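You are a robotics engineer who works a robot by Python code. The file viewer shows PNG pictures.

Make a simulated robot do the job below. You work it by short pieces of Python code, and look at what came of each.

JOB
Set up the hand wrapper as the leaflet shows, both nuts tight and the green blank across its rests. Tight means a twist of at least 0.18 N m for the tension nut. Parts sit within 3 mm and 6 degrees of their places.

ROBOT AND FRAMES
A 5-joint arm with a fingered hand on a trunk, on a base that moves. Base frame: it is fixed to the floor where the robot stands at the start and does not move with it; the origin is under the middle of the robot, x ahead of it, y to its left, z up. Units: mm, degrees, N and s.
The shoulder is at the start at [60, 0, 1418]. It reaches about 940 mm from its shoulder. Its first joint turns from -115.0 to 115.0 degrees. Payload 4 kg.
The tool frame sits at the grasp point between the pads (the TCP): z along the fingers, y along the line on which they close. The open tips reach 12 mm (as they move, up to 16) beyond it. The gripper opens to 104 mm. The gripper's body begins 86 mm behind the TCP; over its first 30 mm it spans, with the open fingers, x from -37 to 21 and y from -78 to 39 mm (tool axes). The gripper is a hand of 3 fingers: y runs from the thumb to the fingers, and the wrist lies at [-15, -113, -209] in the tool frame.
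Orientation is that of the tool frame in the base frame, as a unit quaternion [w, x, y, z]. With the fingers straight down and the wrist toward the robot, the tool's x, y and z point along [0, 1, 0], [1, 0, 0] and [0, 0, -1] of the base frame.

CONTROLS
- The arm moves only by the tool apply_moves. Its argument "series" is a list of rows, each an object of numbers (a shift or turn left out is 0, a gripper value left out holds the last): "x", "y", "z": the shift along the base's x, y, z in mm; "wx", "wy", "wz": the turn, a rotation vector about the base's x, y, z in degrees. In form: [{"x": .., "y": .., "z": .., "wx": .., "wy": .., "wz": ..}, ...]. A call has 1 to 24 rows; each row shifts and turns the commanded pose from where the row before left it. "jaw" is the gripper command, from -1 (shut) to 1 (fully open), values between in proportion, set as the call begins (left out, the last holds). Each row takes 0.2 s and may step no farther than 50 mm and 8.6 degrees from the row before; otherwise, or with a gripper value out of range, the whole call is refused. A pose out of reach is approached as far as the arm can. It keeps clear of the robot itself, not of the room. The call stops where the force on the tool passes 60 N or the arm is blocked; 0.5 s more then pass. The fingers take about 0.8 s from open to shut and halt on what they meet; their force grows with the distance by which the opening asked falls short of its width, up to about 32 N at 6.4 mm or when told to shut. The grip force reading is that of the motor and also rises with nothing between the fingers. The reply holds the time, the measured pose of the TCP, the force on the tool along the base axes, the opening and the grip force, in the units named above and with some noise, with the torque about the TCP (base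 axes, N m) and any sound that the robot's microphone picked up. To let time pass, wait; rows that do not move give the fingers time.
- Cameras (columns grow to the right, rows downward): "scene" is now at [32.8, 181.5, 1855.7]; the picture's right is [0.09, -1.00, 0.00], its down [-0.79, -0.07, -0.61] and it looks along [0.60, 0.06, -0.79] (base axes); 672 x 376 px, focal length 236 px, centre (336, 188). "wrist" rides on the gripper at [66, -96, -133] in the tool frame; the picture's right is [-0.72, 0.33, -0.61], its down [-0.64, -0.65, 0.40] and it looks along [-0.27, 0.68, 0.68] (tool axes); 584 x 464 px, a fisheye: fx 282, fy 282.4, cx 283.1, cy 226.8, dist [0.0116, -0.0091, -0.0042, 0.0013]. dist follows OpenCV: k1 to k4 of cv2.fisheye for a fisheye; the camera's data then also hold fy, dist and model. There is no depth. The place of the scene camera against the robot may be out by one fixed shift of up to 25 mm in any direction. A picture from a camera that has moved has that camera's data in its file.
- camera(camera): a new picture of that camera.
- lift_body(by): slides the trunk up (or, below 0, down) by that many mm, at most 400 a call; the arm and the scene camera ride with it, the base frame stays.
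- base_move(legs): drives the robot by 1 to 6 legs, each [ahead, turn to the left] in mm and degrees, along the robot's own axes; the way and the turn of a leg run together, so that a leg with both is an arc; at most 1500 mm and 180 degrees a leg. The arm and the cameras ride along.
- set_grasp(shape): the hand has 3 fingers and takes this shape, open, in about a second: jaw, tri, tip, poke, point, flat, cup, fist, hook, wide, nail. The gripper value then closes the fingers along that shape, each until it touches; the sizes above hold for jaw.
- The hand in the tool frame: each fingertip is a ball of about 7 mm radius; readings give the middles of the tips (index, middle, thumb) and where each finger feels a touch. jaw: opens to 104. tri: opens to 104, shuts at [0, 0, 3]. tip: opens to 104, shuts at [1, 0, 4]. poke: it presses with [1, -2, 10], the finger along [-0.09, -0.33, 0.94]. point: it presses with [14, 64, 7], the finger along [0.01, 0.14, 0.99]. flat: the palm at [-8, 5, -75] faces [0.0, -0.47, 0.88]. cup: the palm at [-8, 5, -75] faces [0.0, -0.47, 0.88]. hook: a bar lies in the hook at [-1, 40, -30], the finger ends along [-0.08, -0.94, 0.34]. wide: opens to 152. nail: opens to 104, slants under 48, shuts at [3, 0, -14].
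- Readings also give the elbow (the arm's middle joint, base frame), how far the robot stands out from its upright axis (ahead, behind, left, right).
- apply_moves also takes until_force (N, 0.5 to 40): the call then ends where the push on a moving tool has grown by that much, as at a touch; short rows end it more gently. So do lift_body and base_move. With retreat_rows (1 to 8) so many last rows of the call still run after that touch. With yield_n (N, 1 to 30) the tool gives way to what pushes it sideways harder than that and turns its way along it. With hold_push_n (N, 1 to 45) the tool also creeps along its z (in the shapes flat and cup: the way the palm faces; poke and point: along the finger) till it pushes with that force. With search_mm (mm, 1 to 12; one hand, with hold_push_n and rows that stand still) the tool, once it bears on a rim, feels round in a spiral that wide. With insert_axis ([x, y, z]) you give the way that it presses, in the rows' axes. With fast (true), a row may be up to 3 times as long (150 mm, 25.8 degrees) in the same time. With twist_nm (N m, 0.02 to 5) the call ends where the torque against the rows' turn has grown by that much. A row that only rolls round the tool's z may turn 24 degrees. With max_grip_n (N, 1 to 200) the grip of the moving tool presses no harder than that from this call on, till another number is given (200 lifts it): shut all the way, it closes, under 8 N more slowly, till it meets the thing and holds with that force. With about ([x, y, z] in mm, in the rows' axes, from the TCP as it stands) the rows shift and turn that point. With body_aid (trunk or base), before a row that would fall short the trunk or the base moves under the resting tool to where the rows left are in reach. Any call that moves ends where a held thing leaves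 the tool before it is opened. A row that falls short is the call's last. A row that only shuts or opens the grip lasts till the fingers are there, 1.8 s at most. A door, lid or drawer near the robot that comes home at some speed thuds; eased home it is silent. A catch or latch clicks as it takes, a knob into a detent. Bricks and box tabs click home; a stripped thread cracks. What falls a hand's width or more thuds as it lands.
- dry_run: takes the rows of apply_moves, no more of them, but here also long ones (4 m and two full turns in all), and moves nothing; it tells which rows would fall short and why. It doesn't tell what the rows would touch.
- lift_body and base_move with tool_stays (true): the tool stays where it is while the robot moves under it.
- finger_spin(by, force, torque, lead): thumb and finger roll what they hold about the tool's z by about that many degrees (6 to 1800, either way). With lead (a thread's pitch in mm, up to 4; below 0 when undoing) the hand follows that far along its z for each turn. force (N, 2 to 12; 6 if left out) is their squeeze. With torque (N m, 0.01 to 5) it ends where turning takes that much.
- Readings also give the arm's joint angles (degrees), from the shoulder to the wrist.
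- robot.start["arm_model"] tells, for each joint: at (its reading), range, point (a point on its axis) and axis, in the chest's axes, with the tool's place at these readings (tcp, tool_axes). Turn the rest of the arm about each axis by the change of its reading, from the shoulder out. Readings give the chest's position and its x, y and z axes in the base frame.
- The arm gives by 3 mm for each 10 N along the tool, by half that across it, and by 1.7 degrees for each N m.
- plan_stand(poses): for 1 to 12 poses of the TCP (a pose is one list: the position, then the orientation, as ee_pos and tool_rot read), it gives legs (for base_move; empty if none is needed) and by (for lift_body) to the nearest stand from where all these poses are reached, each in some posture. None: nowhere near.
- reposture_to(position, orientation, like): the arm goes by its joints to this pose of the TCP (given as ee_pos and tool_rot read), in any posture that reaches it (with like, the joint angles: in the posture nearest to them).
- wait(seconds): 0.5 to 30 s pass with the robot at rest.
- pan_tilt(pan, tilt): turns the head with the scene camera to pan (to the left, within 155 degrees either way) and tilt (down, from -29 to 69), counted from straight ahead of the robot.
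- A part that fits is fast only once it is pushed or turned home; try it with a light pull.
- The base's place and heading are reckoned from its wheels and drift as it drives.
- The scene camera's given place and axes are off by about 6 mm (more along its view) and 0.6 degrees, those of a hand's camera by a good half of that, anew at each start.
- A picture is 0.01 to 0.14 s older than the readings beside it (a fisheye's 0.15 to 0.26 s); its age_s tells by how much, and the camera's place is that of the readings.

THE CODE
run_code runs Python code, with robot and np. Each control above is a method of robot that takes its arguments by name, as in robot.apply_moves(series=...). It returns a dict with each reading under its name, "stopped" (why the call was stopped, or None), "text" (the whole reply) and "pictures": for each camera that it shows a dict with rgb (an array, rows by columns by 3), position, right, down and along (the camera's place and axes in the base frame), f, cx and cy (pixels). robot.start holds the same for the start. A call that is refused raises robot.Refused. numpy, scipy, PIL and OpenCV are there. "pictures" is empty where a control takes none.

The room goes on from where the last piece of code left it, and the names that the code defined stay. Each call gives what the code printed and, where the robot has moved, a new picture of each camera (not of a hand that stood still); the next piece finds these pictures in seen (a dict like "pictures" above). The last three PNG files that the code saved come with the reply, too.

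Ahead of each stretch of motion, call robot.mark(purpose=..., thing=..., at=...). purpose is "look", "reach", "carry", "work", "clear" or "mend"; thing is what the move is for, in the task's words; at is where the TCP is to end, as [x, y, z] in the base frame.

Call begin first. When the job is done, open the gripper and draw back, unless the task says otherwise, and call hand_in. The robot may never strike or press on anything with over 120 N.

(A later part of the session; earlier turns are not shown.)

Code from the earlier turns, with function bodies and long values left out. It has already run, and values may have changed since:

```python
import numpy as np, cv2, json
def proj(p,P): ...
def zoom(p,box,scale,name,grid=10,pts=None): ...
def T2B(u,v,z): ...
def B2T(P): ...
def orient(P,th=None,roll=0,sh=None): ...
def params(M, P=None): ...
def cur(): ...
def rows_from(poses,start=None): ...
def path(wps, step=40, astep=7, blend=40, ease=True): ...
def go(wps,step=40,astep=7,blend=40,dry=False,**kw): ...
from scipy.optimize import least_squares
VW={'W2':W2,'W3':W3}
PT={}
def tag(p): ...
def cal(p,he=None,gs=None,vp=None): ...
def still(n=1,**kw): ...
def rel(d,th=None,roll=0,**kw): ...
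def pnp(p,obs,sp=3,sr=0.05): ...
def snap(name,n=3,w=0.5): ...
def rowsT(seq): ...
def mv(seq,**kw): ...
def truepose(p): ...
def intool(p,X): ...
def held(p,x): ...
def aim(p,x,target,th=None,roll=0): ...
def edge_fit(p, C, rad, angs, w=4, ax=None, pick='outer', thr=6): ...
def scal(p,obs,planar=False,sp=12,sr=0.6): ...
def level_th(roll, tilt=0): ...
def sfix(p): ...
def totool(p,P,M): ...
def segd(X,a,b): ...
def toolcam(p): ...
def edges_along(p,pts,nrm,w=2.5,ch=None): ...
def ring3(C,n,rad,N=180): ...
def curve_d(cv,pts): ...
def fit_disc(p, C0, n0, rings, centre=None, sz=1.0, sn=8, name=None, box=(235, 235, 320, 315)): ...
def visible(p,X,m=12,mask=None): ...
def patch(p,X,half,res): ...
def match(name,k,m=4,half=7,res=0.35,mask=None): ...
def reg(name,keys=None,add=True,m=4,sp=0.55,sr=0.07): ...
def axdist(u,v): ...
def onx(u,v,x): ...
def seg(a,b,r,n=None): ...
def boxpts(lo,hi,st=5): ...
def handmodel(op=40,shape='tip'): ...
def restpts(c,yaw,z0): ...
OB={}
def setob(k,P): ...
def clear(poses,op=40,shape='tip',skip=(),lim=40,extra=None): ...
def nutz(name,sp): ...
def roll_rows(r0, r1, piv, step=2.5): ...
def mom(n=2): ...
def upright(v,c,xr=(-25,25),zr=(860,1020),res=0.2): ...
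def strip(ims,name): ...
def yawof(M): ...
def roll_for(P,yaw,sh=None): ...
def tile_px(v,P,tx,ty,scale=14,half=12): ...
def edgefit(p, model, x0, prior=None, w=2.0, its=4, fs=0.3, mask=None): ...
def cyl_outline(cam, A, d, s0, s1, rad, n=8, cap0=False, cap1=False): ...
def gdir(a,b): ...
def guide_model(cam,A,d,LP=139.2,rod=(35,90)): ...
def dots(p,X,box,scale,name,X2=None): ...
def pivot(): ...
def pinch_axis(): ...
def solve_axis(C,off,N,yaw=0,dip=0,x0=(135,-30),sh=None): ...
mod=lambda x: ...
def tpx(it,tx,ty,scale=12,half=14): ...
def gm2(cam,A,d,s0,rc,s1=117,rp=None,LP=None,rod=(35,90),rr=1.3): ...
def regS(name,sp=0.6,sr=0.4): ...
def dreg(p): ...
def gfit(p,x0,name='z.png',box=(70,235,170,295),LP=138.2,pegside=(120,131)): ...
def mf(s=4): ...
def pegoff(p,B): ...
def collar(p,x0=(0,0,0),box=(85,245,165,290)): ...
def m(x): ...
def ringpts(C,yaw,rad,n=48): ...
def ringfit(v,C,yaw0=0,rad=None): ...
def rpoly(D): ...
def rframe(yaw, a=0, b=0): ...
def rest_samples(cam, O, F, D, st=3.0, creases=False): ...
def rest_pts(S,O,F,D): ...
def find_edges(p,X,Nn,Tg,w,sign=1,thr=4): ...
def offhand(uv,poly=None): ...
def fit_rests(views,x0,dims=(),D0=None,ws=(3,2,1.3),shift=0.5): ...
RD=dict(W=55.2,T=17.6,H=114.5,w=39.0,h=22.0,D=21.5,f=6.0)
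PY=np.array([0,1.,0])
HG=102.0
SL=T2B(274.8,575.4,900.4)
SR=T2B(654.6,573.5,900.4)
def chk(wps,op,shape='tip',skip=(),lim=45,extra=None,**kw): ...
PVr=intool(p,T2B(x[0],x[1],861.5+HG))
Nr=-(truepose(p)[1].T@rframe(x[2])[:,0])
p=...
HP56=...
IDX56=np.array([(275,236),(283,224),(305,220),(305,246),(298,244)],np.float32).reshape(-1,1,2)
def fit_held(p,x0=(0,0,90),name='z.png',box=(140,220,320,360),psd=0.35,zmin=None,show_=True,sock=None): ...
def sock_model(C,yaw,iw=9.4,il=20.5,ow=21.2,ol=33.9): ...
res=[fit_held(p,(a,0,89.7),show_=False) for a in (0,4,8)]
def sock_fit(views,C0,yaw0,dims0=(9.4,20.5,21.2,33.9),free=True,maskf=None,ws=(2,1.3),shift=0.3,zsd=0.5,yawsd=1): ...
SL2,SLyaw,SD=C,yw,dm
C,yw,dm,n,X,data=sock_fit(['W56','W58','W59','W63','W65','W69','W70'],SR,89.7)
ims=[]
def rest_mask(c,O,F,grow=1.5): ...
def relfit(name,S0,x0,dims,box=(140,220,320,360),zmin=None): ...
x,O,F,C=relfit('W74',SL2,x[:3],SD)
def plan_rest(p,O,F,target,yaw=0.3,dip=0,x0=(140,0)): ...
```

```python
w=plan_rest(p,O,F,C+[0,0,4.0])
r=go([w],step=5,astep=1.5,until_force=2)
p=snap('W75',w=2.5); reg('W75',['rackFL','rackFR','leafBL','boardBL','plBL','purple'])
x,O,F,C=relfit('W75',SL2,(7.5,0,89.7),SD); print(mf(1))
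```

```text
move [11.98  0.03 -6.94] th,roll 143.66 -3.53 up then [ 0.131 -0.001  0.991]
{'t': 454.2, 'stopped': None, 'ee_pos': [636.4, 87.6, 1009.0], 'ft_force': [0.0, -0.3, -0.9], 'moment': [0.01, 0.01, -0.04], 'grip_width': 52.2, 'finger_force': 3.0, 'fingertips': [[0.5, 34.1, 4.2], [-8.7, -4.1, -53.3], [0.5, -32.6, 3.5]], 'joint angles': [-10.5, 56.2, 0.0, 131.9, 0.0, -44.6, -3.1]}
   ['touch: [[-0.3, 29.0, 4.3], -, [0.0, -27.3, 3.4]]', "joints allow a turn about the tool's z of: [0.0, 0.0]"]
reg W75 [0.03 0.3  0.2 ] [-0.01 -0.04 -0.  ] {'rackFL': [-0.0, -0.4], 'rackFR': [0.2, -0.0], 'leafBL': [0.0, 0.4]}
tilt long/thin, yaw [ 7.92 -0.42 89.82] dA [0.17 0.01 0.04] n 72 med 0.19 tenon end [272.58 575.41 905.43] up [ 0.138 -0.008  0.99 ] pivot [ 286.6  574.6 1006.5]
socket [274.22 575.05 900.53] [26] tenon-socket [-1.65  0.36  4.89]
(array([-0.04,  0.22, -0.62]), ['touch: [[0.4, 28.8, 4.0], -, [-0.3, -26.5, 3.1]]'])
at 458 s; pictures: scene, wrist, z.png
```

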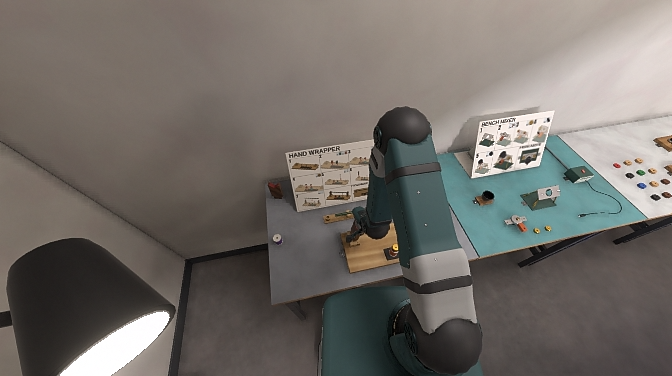

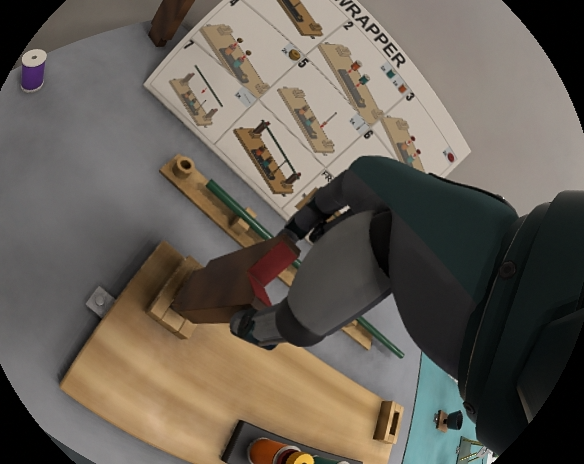

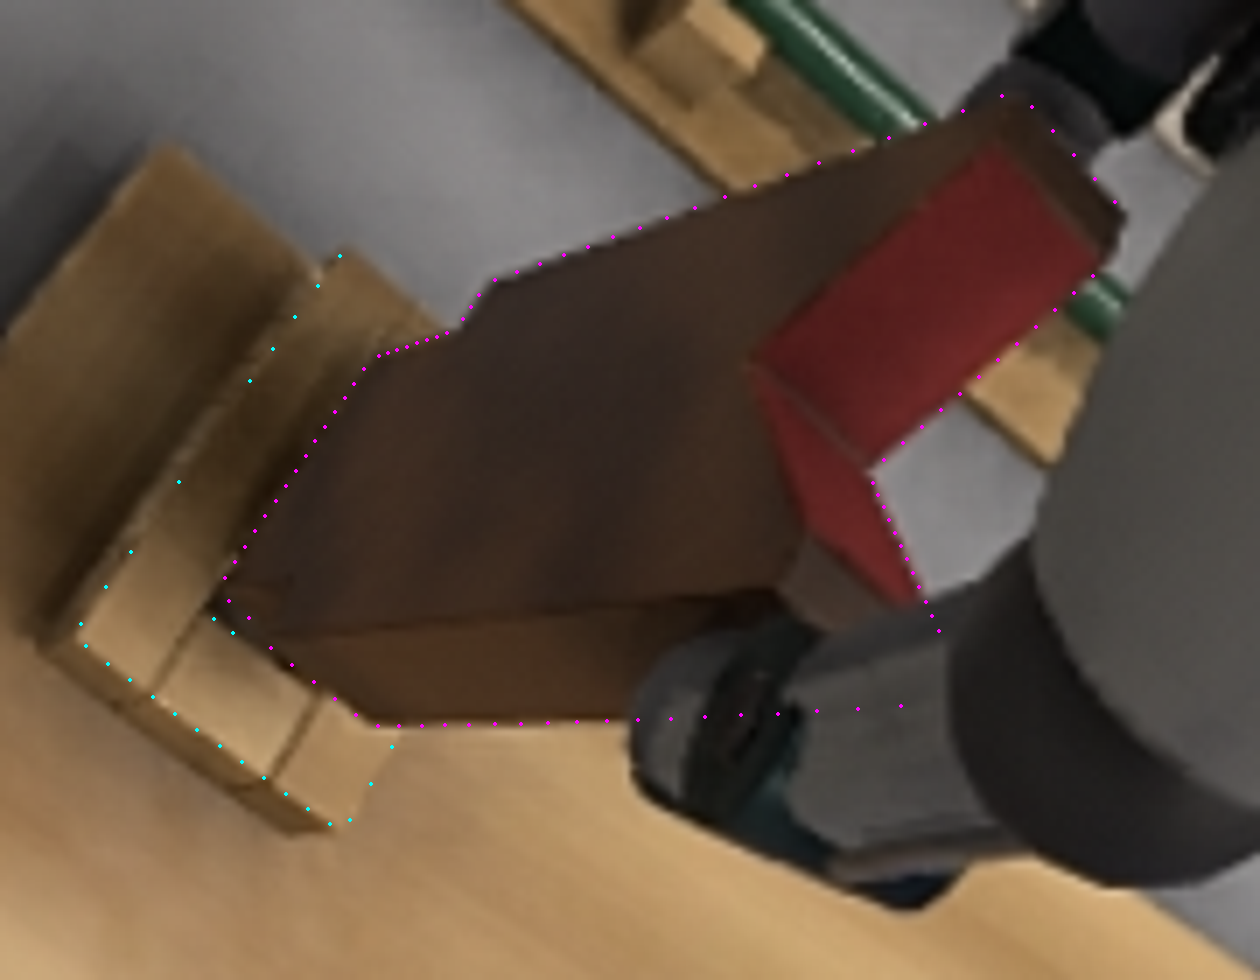

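```python
th0,ro0,_=params(cur()[1]); P0=cur()[0]
r=go([(P0+T2B(1.7,-0.25,-1.5),th0,ro0-0.1),(P0+T2B(1.7,-0.25,-8.5),th0,ro0-0.1)],step=1.3,blend=0.5,until_force=2)
p=snap('W76',w=1); reg('W76',['rackFL','rackFR','leafBL','boardBL','plBL','purple'])
x,O,F,C=relfit('W76',SL2,(7.7,0,89.7),SD,zmin=903); print(mf(1))
```

```text
{'t': 459.9, 'stopped': None, 'ee_pos': [636.4, 84.5, 1000.2], 'ft_force': [0.0, 0.5, 0.1], 'moment': [0.0, 0.01, -0.03], 'grip_width': 52.2, 'finger_force': 2.7, 'fingertips': [[0.5, 34.1, 4.2], [-8.7, -4.1, -53.3], [0.5, -32.6, 3.5]], 'joint angles': [-10.3, 57.7, 0.0, 131.3, 0.0, -45.5, -3.3]}
   ['touch: [[-0.3, 28.6, 3.5], -, [0.2, -26.7, 3.5]]', "joints allow a turn about the tool's z of: [0.0, 0.0]"]
reg W76 [-0.37  0.01  0.58] [-0.02 -0.04  0.04] {'rackFL': [-0.3, -0.5], 'rackFR': [0.6, 0.0], 'leafBL': [-0.1, 0.3]}
tilt long/thin, yaw [ 8.1  -0.71 89.86] dA [0.18 0.03 0.02] n 62 med 0.13 tenon end [273.95 574.99 897.03] up [ 0.141 -0.013  0.99 ] pivot [288.3 573.7 998. ]
socket [272.53 575.28 900.54] [27] tenon-socket [ 1.42 -0.29 -3.51]
(array([ 0.32,  0.15, -0.46]), ['touch: [[-0.1, 29.0, 3.9], -, [-0.6, -26.9, 4.1]]'])
at 462 s; pictures: scene, wrist, z.png
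```

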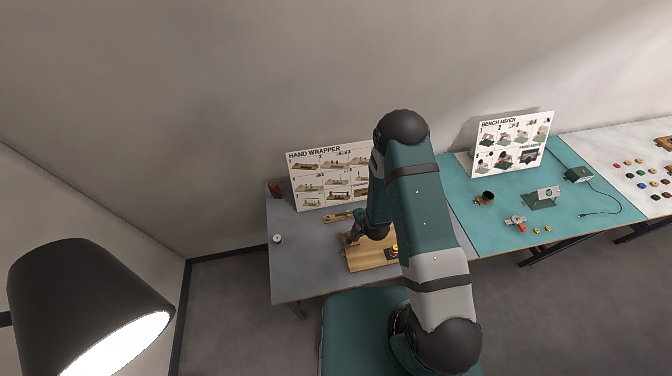

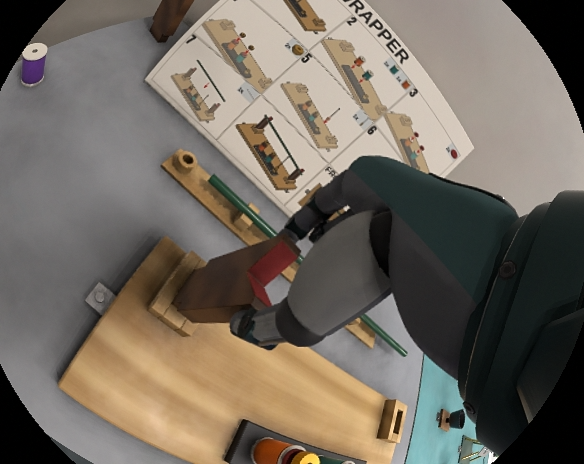

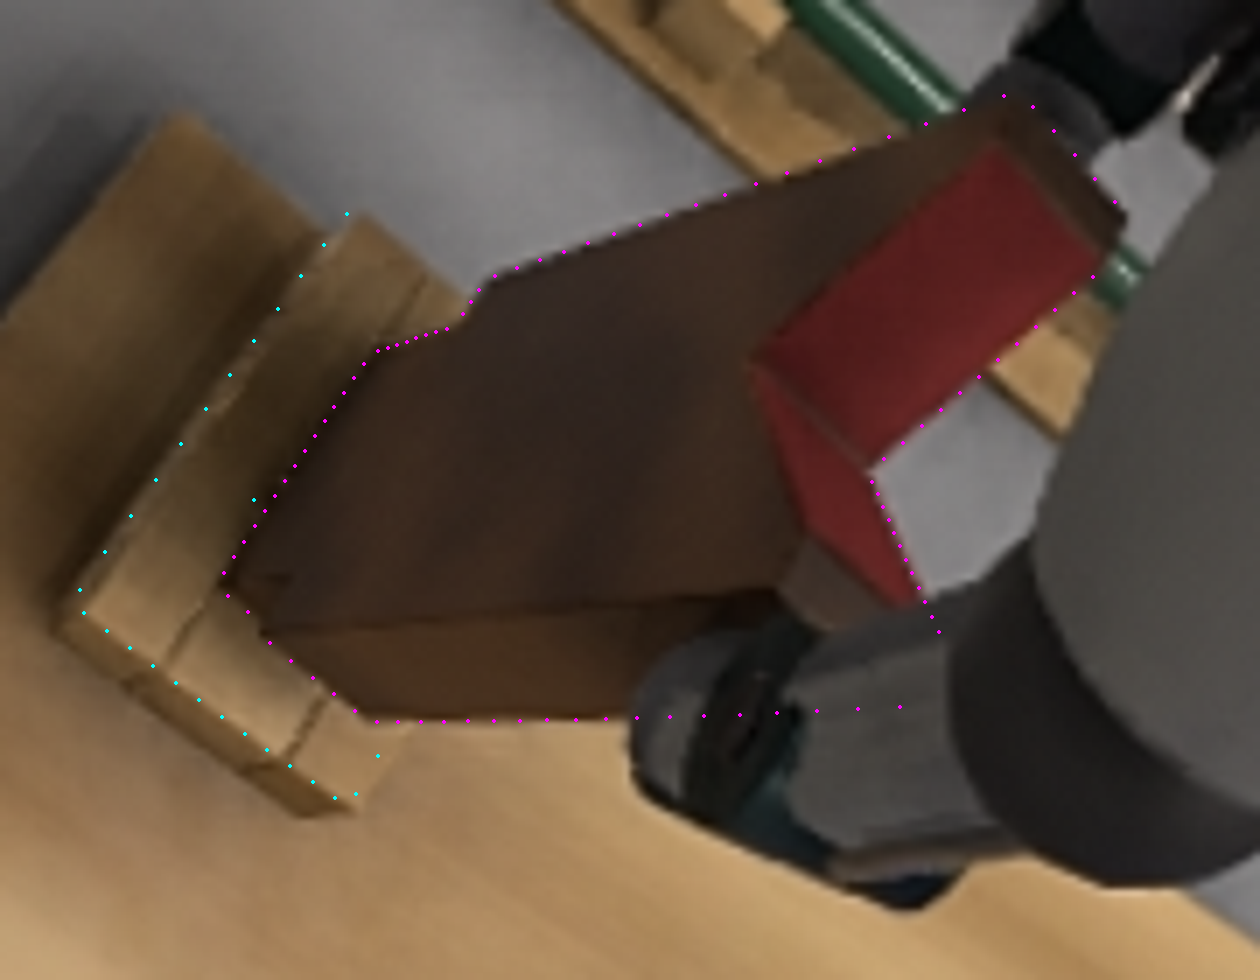

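```python
dP,Q=dreg(p); K=p['M'].T@Q@p['M']
def piv_wp(C,x0,yaw=0.3):
    P,th,ro=solve_axis(C-dP,K@PVr,K@Nr,yaw=yaw,x0=x0); return (P,th,ro)
w1=piv_wp(T2B(282,574.5,994.8),(143,-2)); w2=piv_wp(T2B(274.6,575.1,989),(143,-2)); w3=(w2[0]+[0,0,-13],w2[1],w2[2])
print([B2T(w[0]-cur()[0]).round(1) for w in(w1,w2,w3)],w2[1:])
r=go([w1,w2,w3],step=2.5,astep=1,blend=3,until_force=2)
p=snap('W77',w=1); reg('W77',['rackFL','rackFR','leafBL','boardBL','plBL','purple'])
x,O,F=fit_held(p,(1,0,89.7),zmin=903,sock=sock_model(SL2,89.7,*SD)[0]); print(B2T(O-SL2).round(2),mf(1))
```

```text
[array([-6.2,  1.6, -2.7]), array([-13.6,   2.2,  -8.5]), array([-13.6,   2.2, -21.5])] (np.float64(143.09124238655082), np.float64(-0.8965844864583101))
{'t': 464.9, 'stopped': "stopped in row 12: the force on the tool changed by as much as was asked; the commanded pose now lies on the row's line, as far along as the tool got", 'ee_pos': [631.9, 98.3, 983.6], 'ft_force': [0.0, 0.0, -1.0], 'moment': [0.0, 0.03, -0.03], 'grip_width': 52.2, 'finger_force': 3.6, 'fingertips': [[0.5, 34.1, 4.2], [-8.7, -4.1, -53.3], [-0.6, -33.2, 2.3]], 'joint angles': [-11.8, 61.2, 0.0, 129.0, 0.0, -47.4, -1.0]}
   ['touch: [[0.1, 29.3, 3.9], -, [0.1, -27.0, 3.2]]', "joints allow a turn about the tool's z of: [0.0, 0.0]", "stopped in row 12: the force on the tool changed by as much as was asked; the commanded pose now lies on the row's line, as far along as the tool got"]
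reg W77 [0.04 0.02 0.14] [-0.06 -0.04  0.02] {'rackFL': [-0.1, -0.2], 'rackFR': [0.4, -0.1], 'leafBL': [-0.1, 0.4]}
tilt long/thin, yaw [ 0.88  0.73 89.67] dA [ 0.46 -0.16 -0.02] n 46 med 0.13 tenon end [274.26 575.64 879.31] up [0.015 0.013 1.   ] pivot [275.8 576.9 981.3]
[ -0.22   0.32 -21.22] (array([-0.09, -0.16, -0.99]), ['touch: [[-0.1, 29.8, 4.0], -, [0.2, -27.1, 2.9]]'])
at 467 s; pictures: scene, wrist, z.png
```

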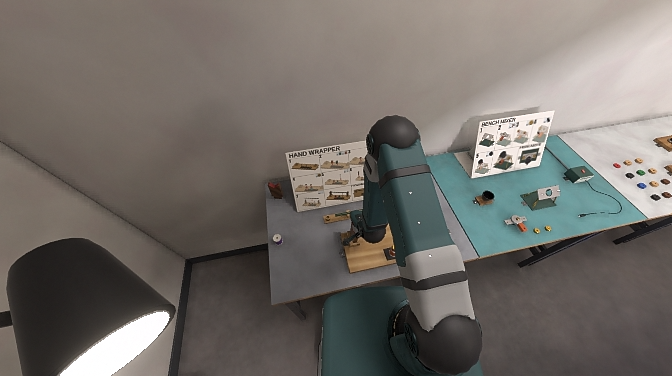

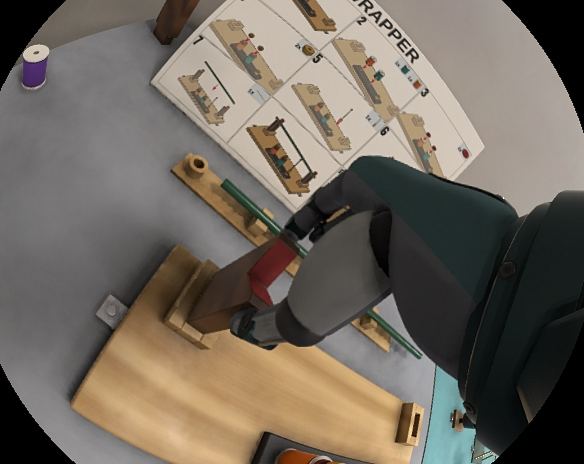

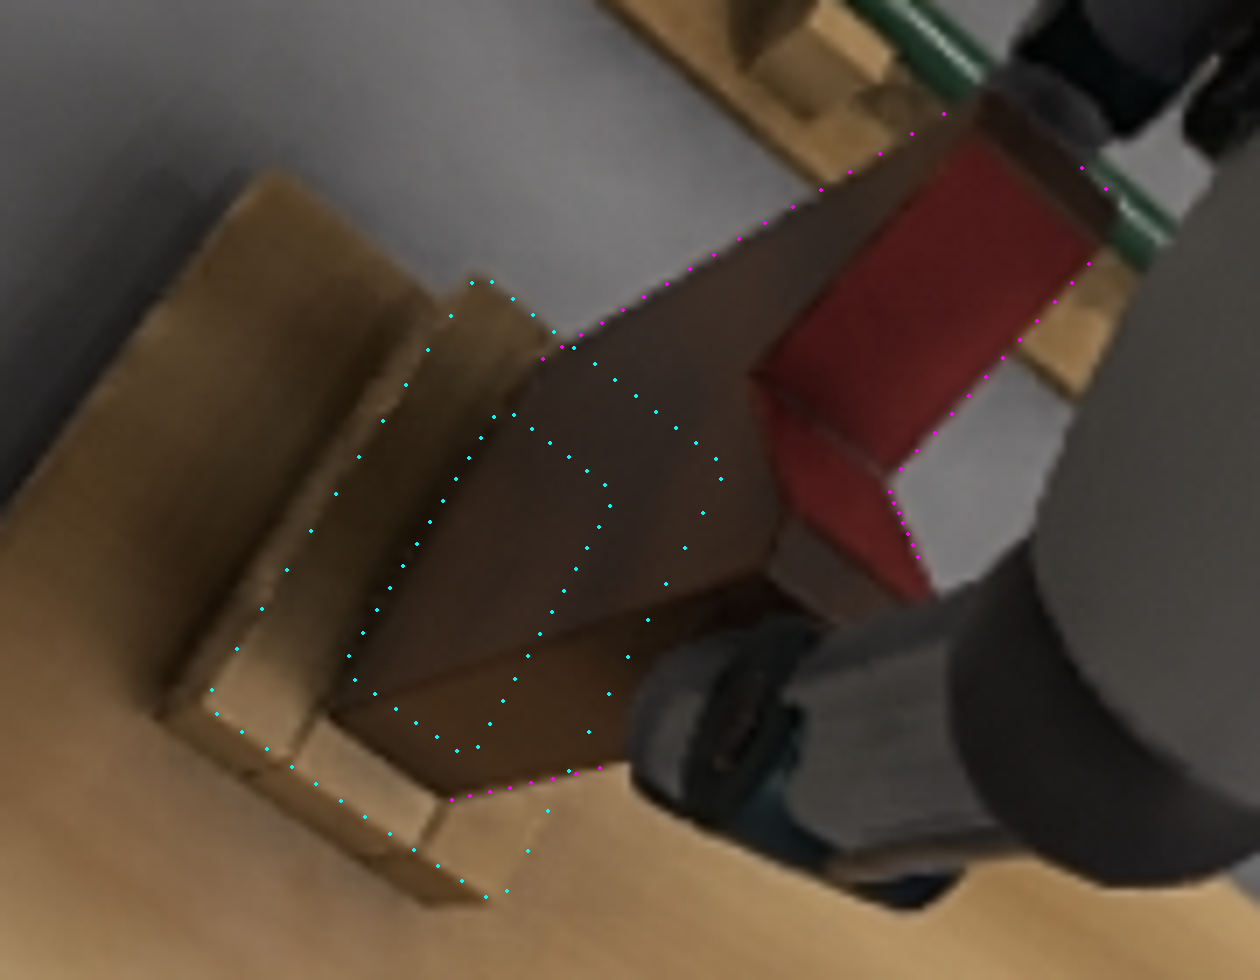

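```python
robot.mark(purpose='work',thing='rest',at=(cur()[0]+[0,0,-2]).round(1).tolist())
r=mv([(0,-0.3,-0.3),(0,-0.3,-0.3)],jaw=-1,max_grip_n=22)
r=mv([(0,0,-1)]*7,until_force=10)
print(mf(0.6))
p=snap('W78',w=0); reg('W78',['rackFL','rackFR','leafBL','boardBL','plBL','purple'])
x,O,F=fit_held(p,(1,0,89.7),zmin=903,psd=1.5,sock=sock_model(SL2,89.7,*SD)[0]); print(B2T(O-SL2).round(2))
```

```text
{'t': 467.7, 'stopped': None, 'ee_pos': [632.1, 98.2, 983.7], 'ft_force': [-0.1, 0.3, -0.5], 'moment': [0.0, -0.05, -0.01], 'grip_width': 48.0, 'finger_force': 21.8, 'fingertips': [[-0.1, 33.4, 3.4], [-8.6, -4.1, -55.8], [-1.6, -31.0, 3.1]], 'joint angles': [-11.8, 61.2, 0.0, 129.1, 0.0, -47.4, -0.9]}
   ['touch: [[0.9, 30.0, 3.7], -, [-1.2, -26.9, 3.3]]', "joints allow a turn about the tool's z of: [0.0, 0.0]"]
{'t': 469.5, 'stopped': "stopped in row 6: the force on the tool changed by as much as was asked; the commanded pose now lies on the row's line, as far along as the tool got", 'ee_pos': [631.5, 97.9, 983.1], 'ft_force': [0.6, 0.0, 2.1], 'moment': [0.03, -0.06, 0.01], 'grip_width': 46.7, 'finger_force': 21.3, 'fingertips': [[-0.1, 33.4, 3.4], [-9.4, -2.6, -57.6], [-1.0, -31.9, 3.7]], 'joint angles': [-11.8, 61.4, 0.0, 129.1, 0.0, -47.8, -1.0]}
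   ['touch: [[-0.5, 29.1, 4.3], -, [-1.0, -27.4, 3.0]]', "joints allow a turn about the tool's z of: [0.0, 0.0]", "stopped in row 6: the force on the tool changed by as much as was asked; the commanded pose now lies on the row's line, as far along as the tool got"]
(array([-0.16,  0.12,  2.78]), ['touch: [[-0.1, 29.3, 4.1], -, [-1.6, -27.1, 3.4]]'])
reg W78 [-0.22 -0.33  0.18] [-0.06 -0.01  0.01] {'rackFL': [-0.2, -0.3], 'rackFR': [0.4, 0.1], 'leafBL': [-0.2, 0.3]}
tilt long/thin, yaw [ 1.07  1.3  90.04] dA [0.51 0.46 0.56] n 45 med 0.14 tenon end [273.89 575.01 879.3 ] up [0.019 0.023 1.   ] pivot [275.8 577.3 981.3]
[ -0.59  -0.31 -21.23]
at 470 s; pictures: scene, wrist, z.png
```

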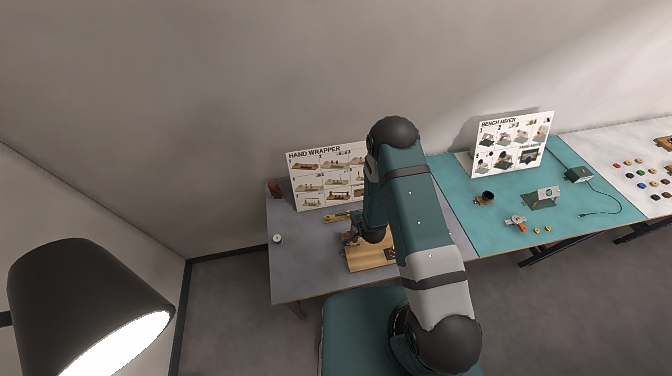

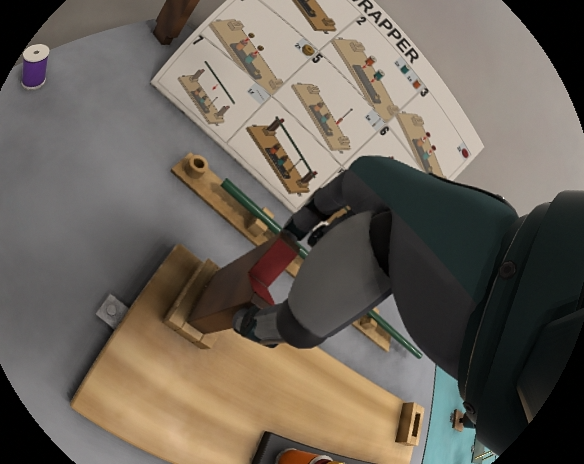

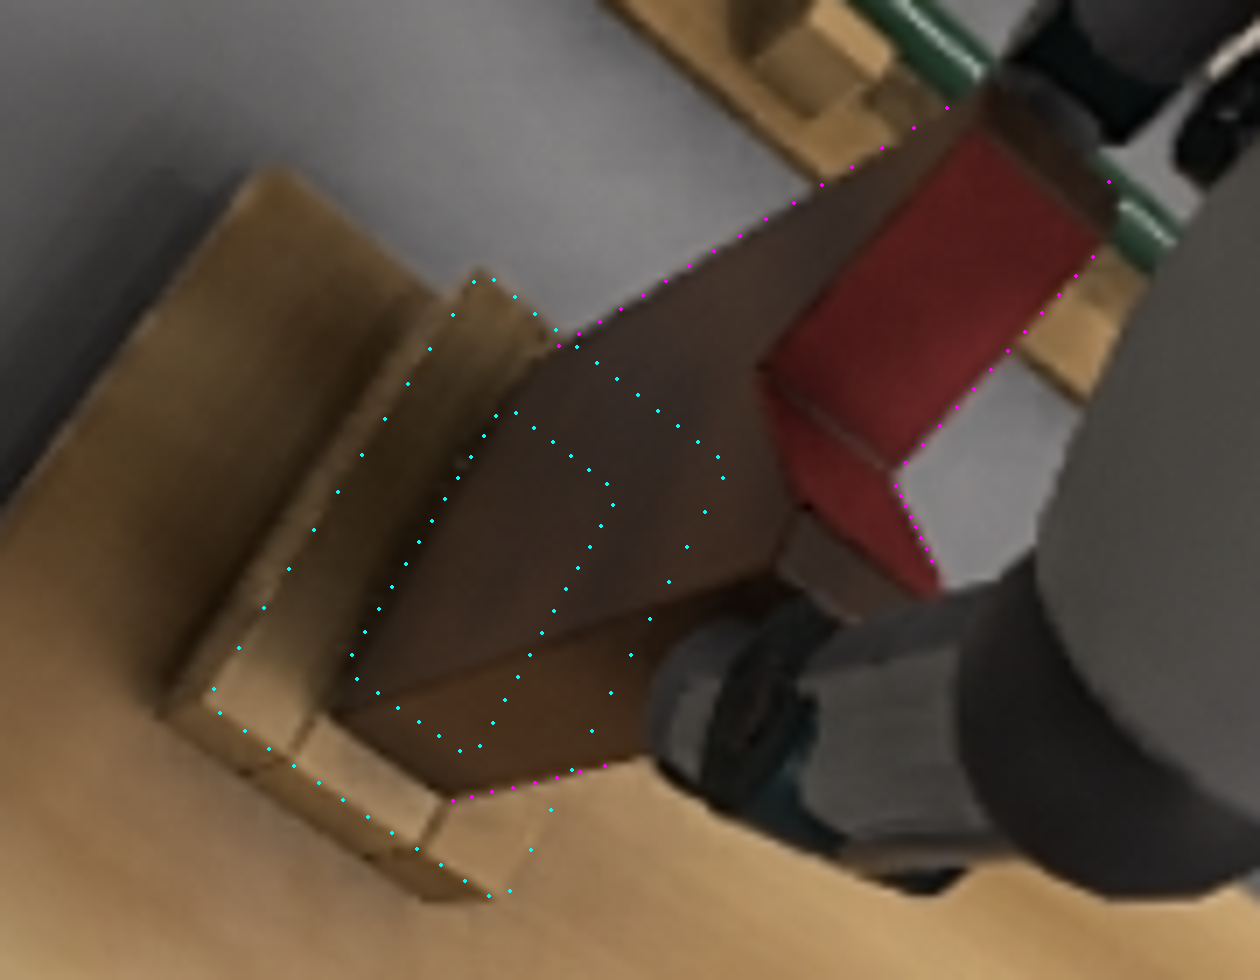

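```python
robot.mark(purpose='clear',thing='rest',at=(cur()[0]+[0,0,40]).round(1).tolist())
r=still(1,jaw=0.45,max_grip_n=5)
th0,ro0,_=params(cur()[1])
r=go([(cur()[0]+[0,0,42],th0,ro0)],step=18)
p=snap('W79'); reg('W79',['rackFL','rackFR','leafBL','boardBL','plBL','purple','sLoFL'])
def fit_free(p,O0,yaw0,zmin=903,box=(130,220,320,380),masks=(),name='z.png',zsd=0.5):
    c=cal(p); cam=c['position']; x=np.zeros(6)
    un=lambda x:(O0+T2B(*x[:3]),rframe(yaw0+x[5],x[3],x[4]))
    for w in (3,2,1.3):
        O,F=un(x); S=rest_samples(cam,O,F,RD,st=2.5); X,Nn,Tg=rest_pts(S,O,F,RD); E,n,wt=find_edges(c,X,Nn,Tg,w,sign=1); wt*=X[:,2]>zmin
        for m_ in masks: wt*=offhand(E,m_)
        so=least_squares(lambda y:np.r_[((proj(c,rest_pts(S,*un(y),RD)[0])-E)*n).sum(1)*wt/0.3,y[:2]/0.5,y[2]/zsd,y[5]/1],x,loss='cauchy',f_scale=1.5); x=so.x
    O,F=un(x); print('shift',x[:3].round(2),'tilts',x[3:5].round(2),'yaw',(yaw0+x[5]).round(2),int((wt>0).sum())); dots(c,rest_pts(S,O,F,RD)[0][wt>0],box,6,name); return O,F
HP78=np.array([(218,340),(228,326),(255,320),(275,310),(286,296),(290,275),(303,245),(303,222),(352,152),(420,160),(520,200),(584,180),(584,464),(460,464),(455,380),(390,300),(330,355),(262,370),(218,355)],np.float32).reshape(-1,1,2)
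OL,FL=fit_free(p,SL2+[0,0,-22],89.7,masks=(HP78,))
setob('near',restpts((274.5,575.3),89.7,878.5))
```

```text
{'t': 471.2, 'stopped': None, 'ee_pos': [632.4, 97.2, 982.1], 'ft_force': [-0.6, -0.9, -0.8], 'moment': [-0.02, 0.02, 0.01], 'grip_width': 76.6, 'finger_force': 0.1, 'fingertips': [[-0.1, 45.1, 4.1], [-9.2, -3.9, -48.8], [-0.7, -46.3, 2.0]], 'joint angles': [-11.8, 61.5, 0.0, 129.0, 0.0, -47.6, -1.0]}
   ['mean force: [-0.03, -0.04, 1.28]', "joints allow a turn about the tool's z of: [0.0, 0.0]"]
{'t': 472.4, 'stopped': None, 'ee_pos': [631.9, 97.8, 1024.3], 'ft_force': [0.2, 0.3, -0.4], 'moment': [0.02, -0.01, -0.05], 'grip_width': 76.6, 'finger_force': 0.1, 'fingertips': [[-0.1, 45.1, 4.1], [-9.3, -4.0, -47.9], [-0.7, -46.3, 2.0]], 'joint angles': [-11.9, 53.7, 0.0, 133.3, 0.0, -44.2, -0.9]}
   ["joints allow a turn about the tool's z of: [0.0, 0.0]"]
reg W79 [-0.4   0.22  0.36] [ 0.   -0.03  0.04] {'rackFL': [-0.3, -0.5], 'rackFR': [0.4, -0.1], 'leafBL': [0.0, 0.3]}
shift [ 0.09 -0.5   0.5 ] tilts [0.1  0.12] yaw 90.42 62
at 473 s; pictures: scene, wrist, z.png
```

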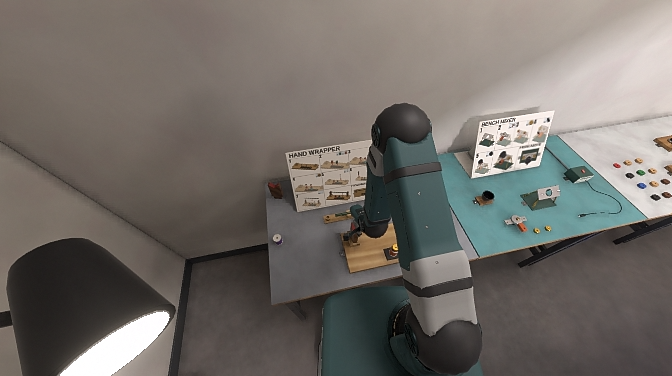

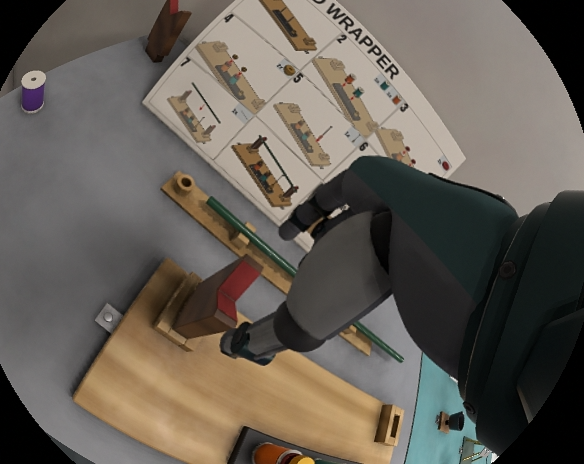

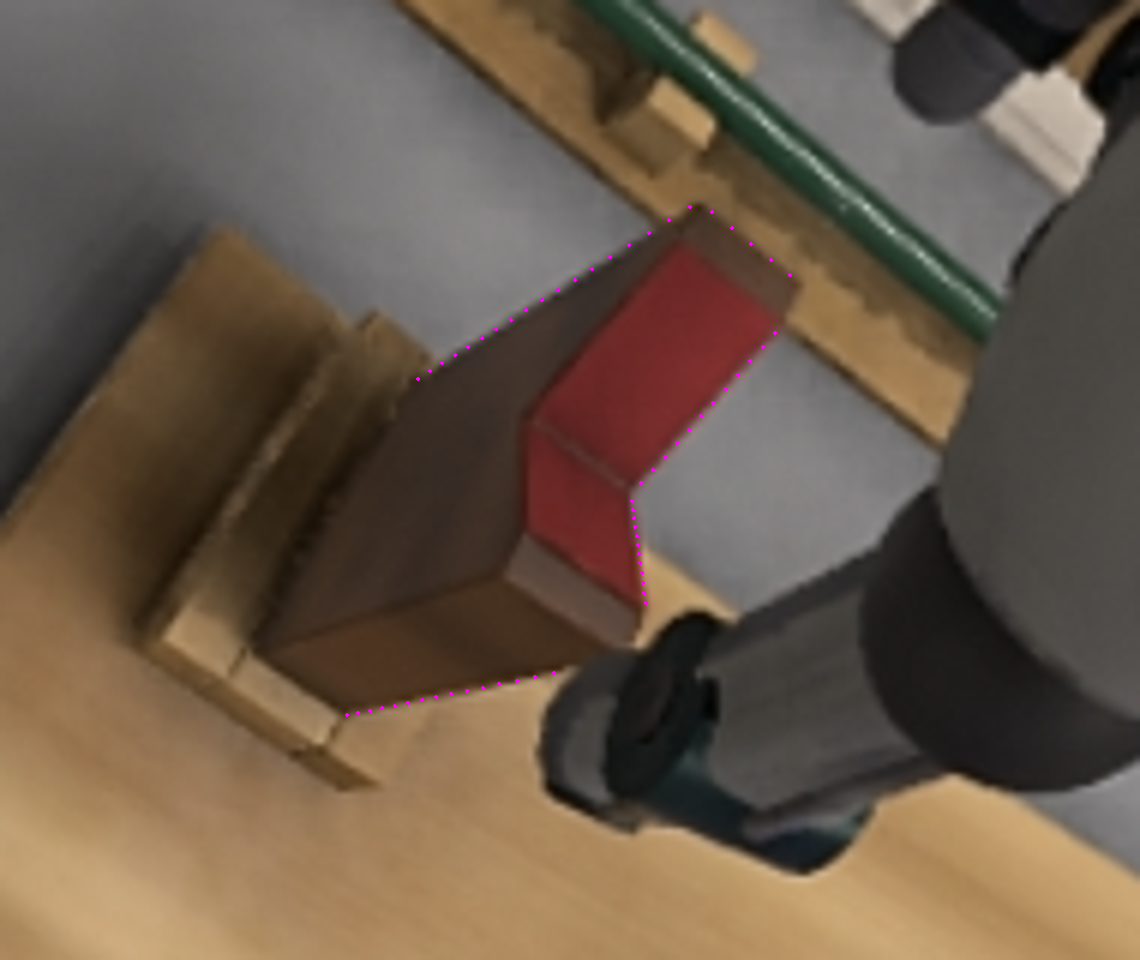

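```python
CF=T2B(-36.15,884.8,861.5+HG)
PR=np.array([0,0.3,3.5])
Pf,thf,rof=solve_axis(CF,PR,PY,yaw=-73,x0=(120,-60)); Mf,_=orient(Pf,thf,rof)
wps=[(T2B(170,625,1050),139,-22),(T2B(-55,755,1030),122,-60),(Pf-Mf[:,2]*45,thf,rof)]
ok=chk(wps,77,blend=90,lim=60)
print(clear([(Pf-Mf[:,2]*s,Mf) for s in (30,15,0)],72,'tip',lim=60))
lp=OB['leaflet'][0].data; print(lp.min(0),lp.max(0))
dr=robot.dry_run(series=rows_from(path(wps,blend=90)))['text']; print(dr)
```

```text
16 q2 51.7 84.9 elbow 63.7 132.7 wrist -43.7 -30.0 {'near': (22, 'thumb', 0), 'far': (25, 'thumb', 15), 'leaflet': (39, 'thumb', 15)}
{'far': (7, 'thumb', 2), 'leaflet': (22, 'thumb', 2)}
[ 45. 772. 864.] [ 469.     920.    1120.336]
every row is in reach
fingertips at the last pose, as now bent (base frame): [[660.0, 560.0, 991.0], [642.0, 502.0, 1029.0], [689.0, 474.0, 991.0]]
at 473 s; pictures: scene, wrist
```

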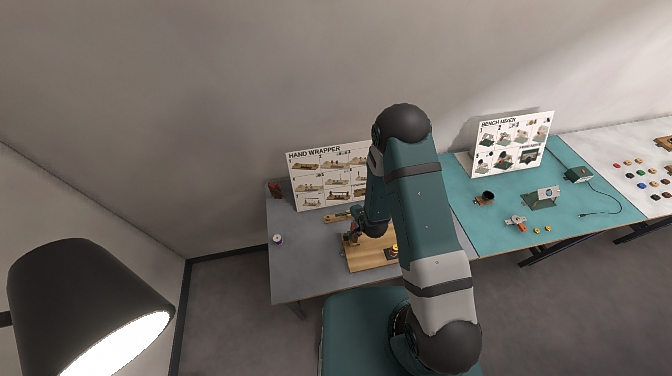

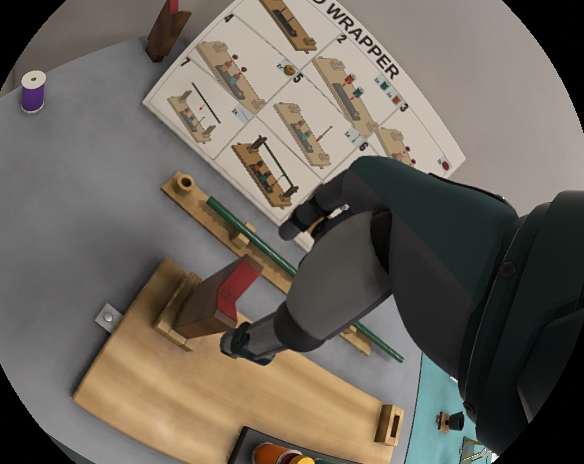

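```python
robot.mark(purpose='reach',thing='rest',at=Pf.round(1).tolist())
r=go(wps,blend=90)
p=snap('W80',w=0.8); reg('W80',['leafBL','purple'],add=False)
c=cal(p); zoom(c,(100,150,400,400),4,'z.png',pts=[PT['leafBL'],PT['purple']]+list(rest_pts(rest_samples(c['position'],T2B(-36.15,884.8,861.5),rframe(-17),RD,st=8),T2B(-36.15,884.8,861.5),rframe(-17),RD)[0]))
```

```text
{'t': 476.5, 'stopped': None, 'ee_pos': [673.3, 515.1, 994.0], 'ft_force': [-0.9, -0.4, -0.1], 'moment': [0.01, -0.04, -0.03], 'grip_width': 76.6, 'finger_force': 0.0, 'fingertips': [[-0.1, 45.1, 4.1], [-9.3, -4.0, -47.9], [-0.7, -46.3, 2.0]], 'joint angles': [-40.9, 84.2, 0.0, 64.9, 0.0, -30.9, -65.8]}
   ["joints allow a turn about the tool's z of: [0.0, 0.0]"]
no features
at 477 s; pictures: scene, wrist, z.png
```

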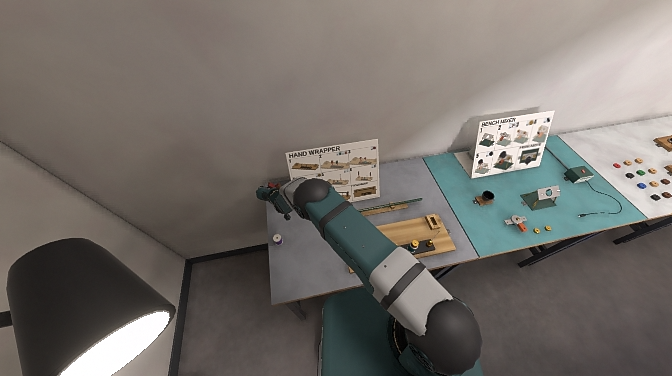

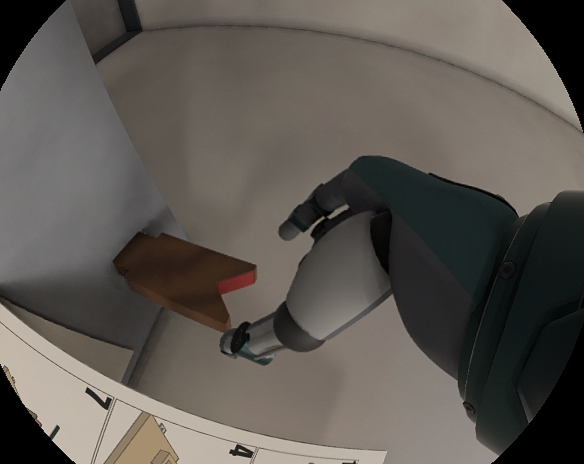

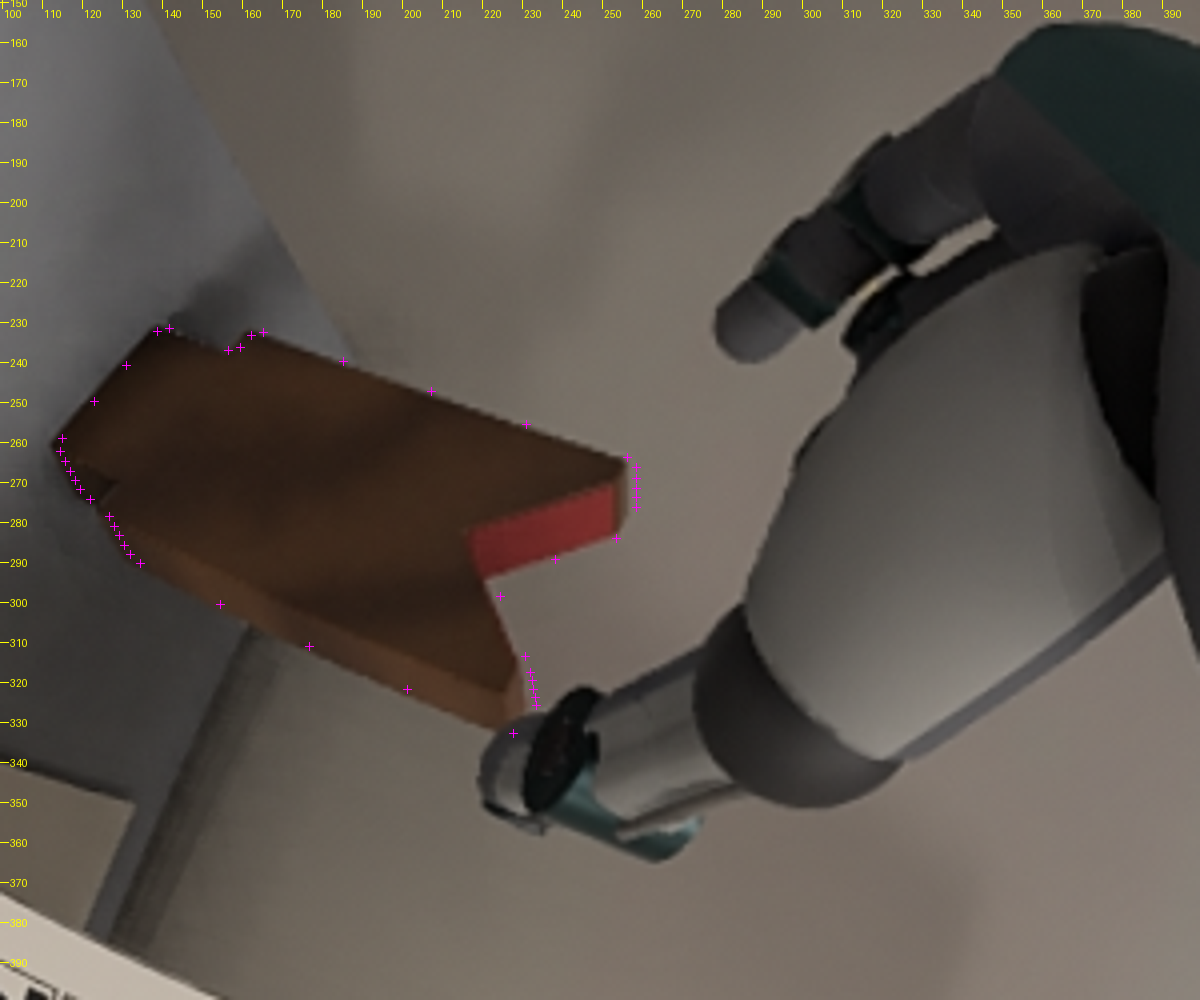

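```python
OF,FF=T2B(-36.15,884.8,861.5),rframe(-17)
def reg_rest(name,O,F,masks,vp0=None,sp=1.2,sr=0.3,box=(100,200,320,380),zmin=0):
    p=VW[name]; vp0=np.zeros(6) if vp0 is None else np.array(vp0); vp=vp0.copy()
    for w in (4,2.5,1.5,1.3):
        c=cal(p,vp=vp); S=rest_samples(c['position'],O,F,RD,st=2.5); X,Nn,Tg=rest_pts(S,O,F,RD); E,n,wt=find_edges(c,X,Nn,Tg,w,sign=1,thr=3); wt*=X[:,2]>zmin
        for m_ in masks: wt*=offhand(E,m_)
        so=least_squares(lambda y:np.r_[((proj(cal(p,vp=y),X)-E)*n).sum(1)*wt/0.5,(y[:3]-vp0[:3])/sp,(y[3:]-vp0[3:])/sr],vp,loss='soft_l1',f_scale=1.5); vp=so.x
    p['vp']=vp; print(name,B2T(vp[:3]).round(2),B2T(vp[3:]).round(2),int((wt>0).sum()),np.median(np.abs(so.fun[:len(wt)][wt>0])).round(2)*0.5); dots(cal(p),X[wt>0],box,6,'z.png')
reg_rest('W80',OF,FF,(HP78,))
print(intool(p,CF).round(2),(truepose(p)[1].T@FF[:,0]).round(3), B2T(VW['W56']['vp'][3:]).round(2))
```

```text
W80 [-1.02  0.84  1.11] [ 0.06  0.08 -0.05] 103 0.13
[ 2.72 -0.99 50.38] [ 0.016 -0.999 -0.028] [ 0.35 -0.18  0.2 ]
at 477 s; pictures: z.png
```

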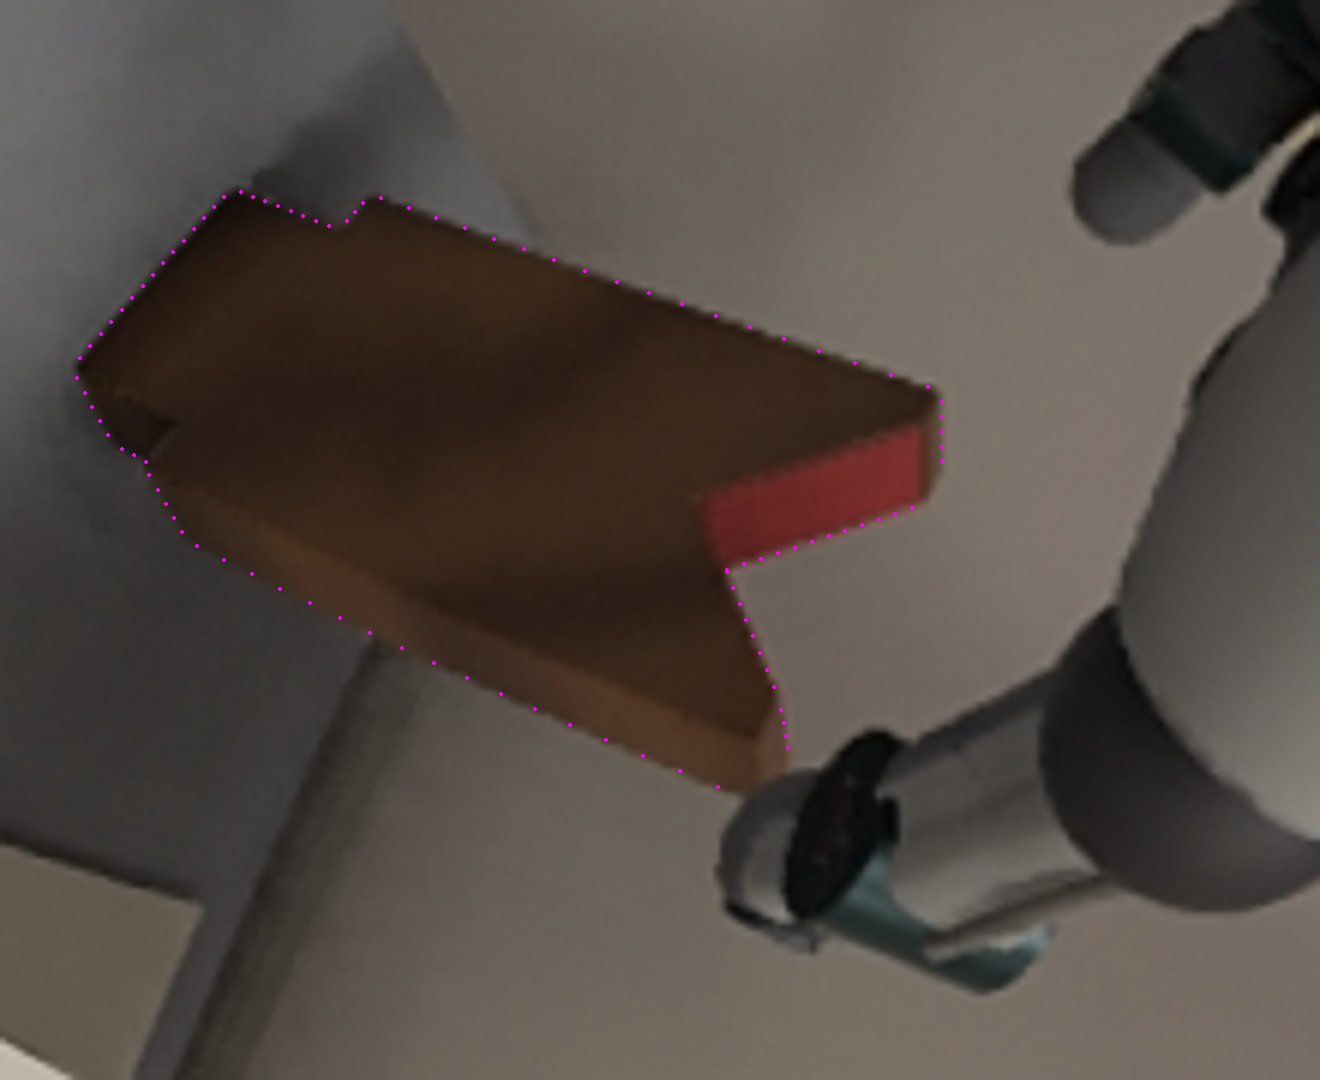

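```python
dP,Q=dreg(p); K=p['M'].T@Q@p['M']
Pf,thf,rof=solve_axis(CF-dP,K@PR,K@PY,yaw=-73,x0=(120,-60))
r=go([(cur()[0]+Pf-p['P'],thf,rof)],step=12,jaw=0.37)
vp0=p['vp'].copy(); p=snap('W81',w=0.8); reg_rest('W81',OF,FF,(HP78,HP56,IDX56),vp0=vp0,sp=0.7,sr=0.15)
xt=intool(p,CF); print(xt.round(2),(truepose(p)[1].T@FF[:,0]).round(3),(FF.T@(held(p,PR)-CF)).round(2))
```

```text
{'t': 478.8, 'stopped': None, 'ee_pos': [706.3, 527.3, 962.3], 'ft_force': [0.3, 0.1, -0.8], 'moment': [-0.01, -0.02, -0.03], 'grip_width': 71.9, 'finger_force': 0.0, 'fingertips': [[0.9, 42.9, 3.6], [-8.7, -4.3, -46.3], [0.2, -44.2, 2.4]], 'joint angles': [-39.1, 94.1, 0.0, 48.1, 0.0, -23.5, -66.0]}
   ["joints allow a turn about the tool's z of: [0.0, 0.0]"]
W81 [-1.24  0.28  1.54] [ 0.01  0.04 -0.07] 88 0.13
[-1.21 -0.55  3.08] [ 0.003 -1.    -0.001] [-0.85 -0.39 -1.23]
at 480 s; pictures: scene, wrist, z.png
```

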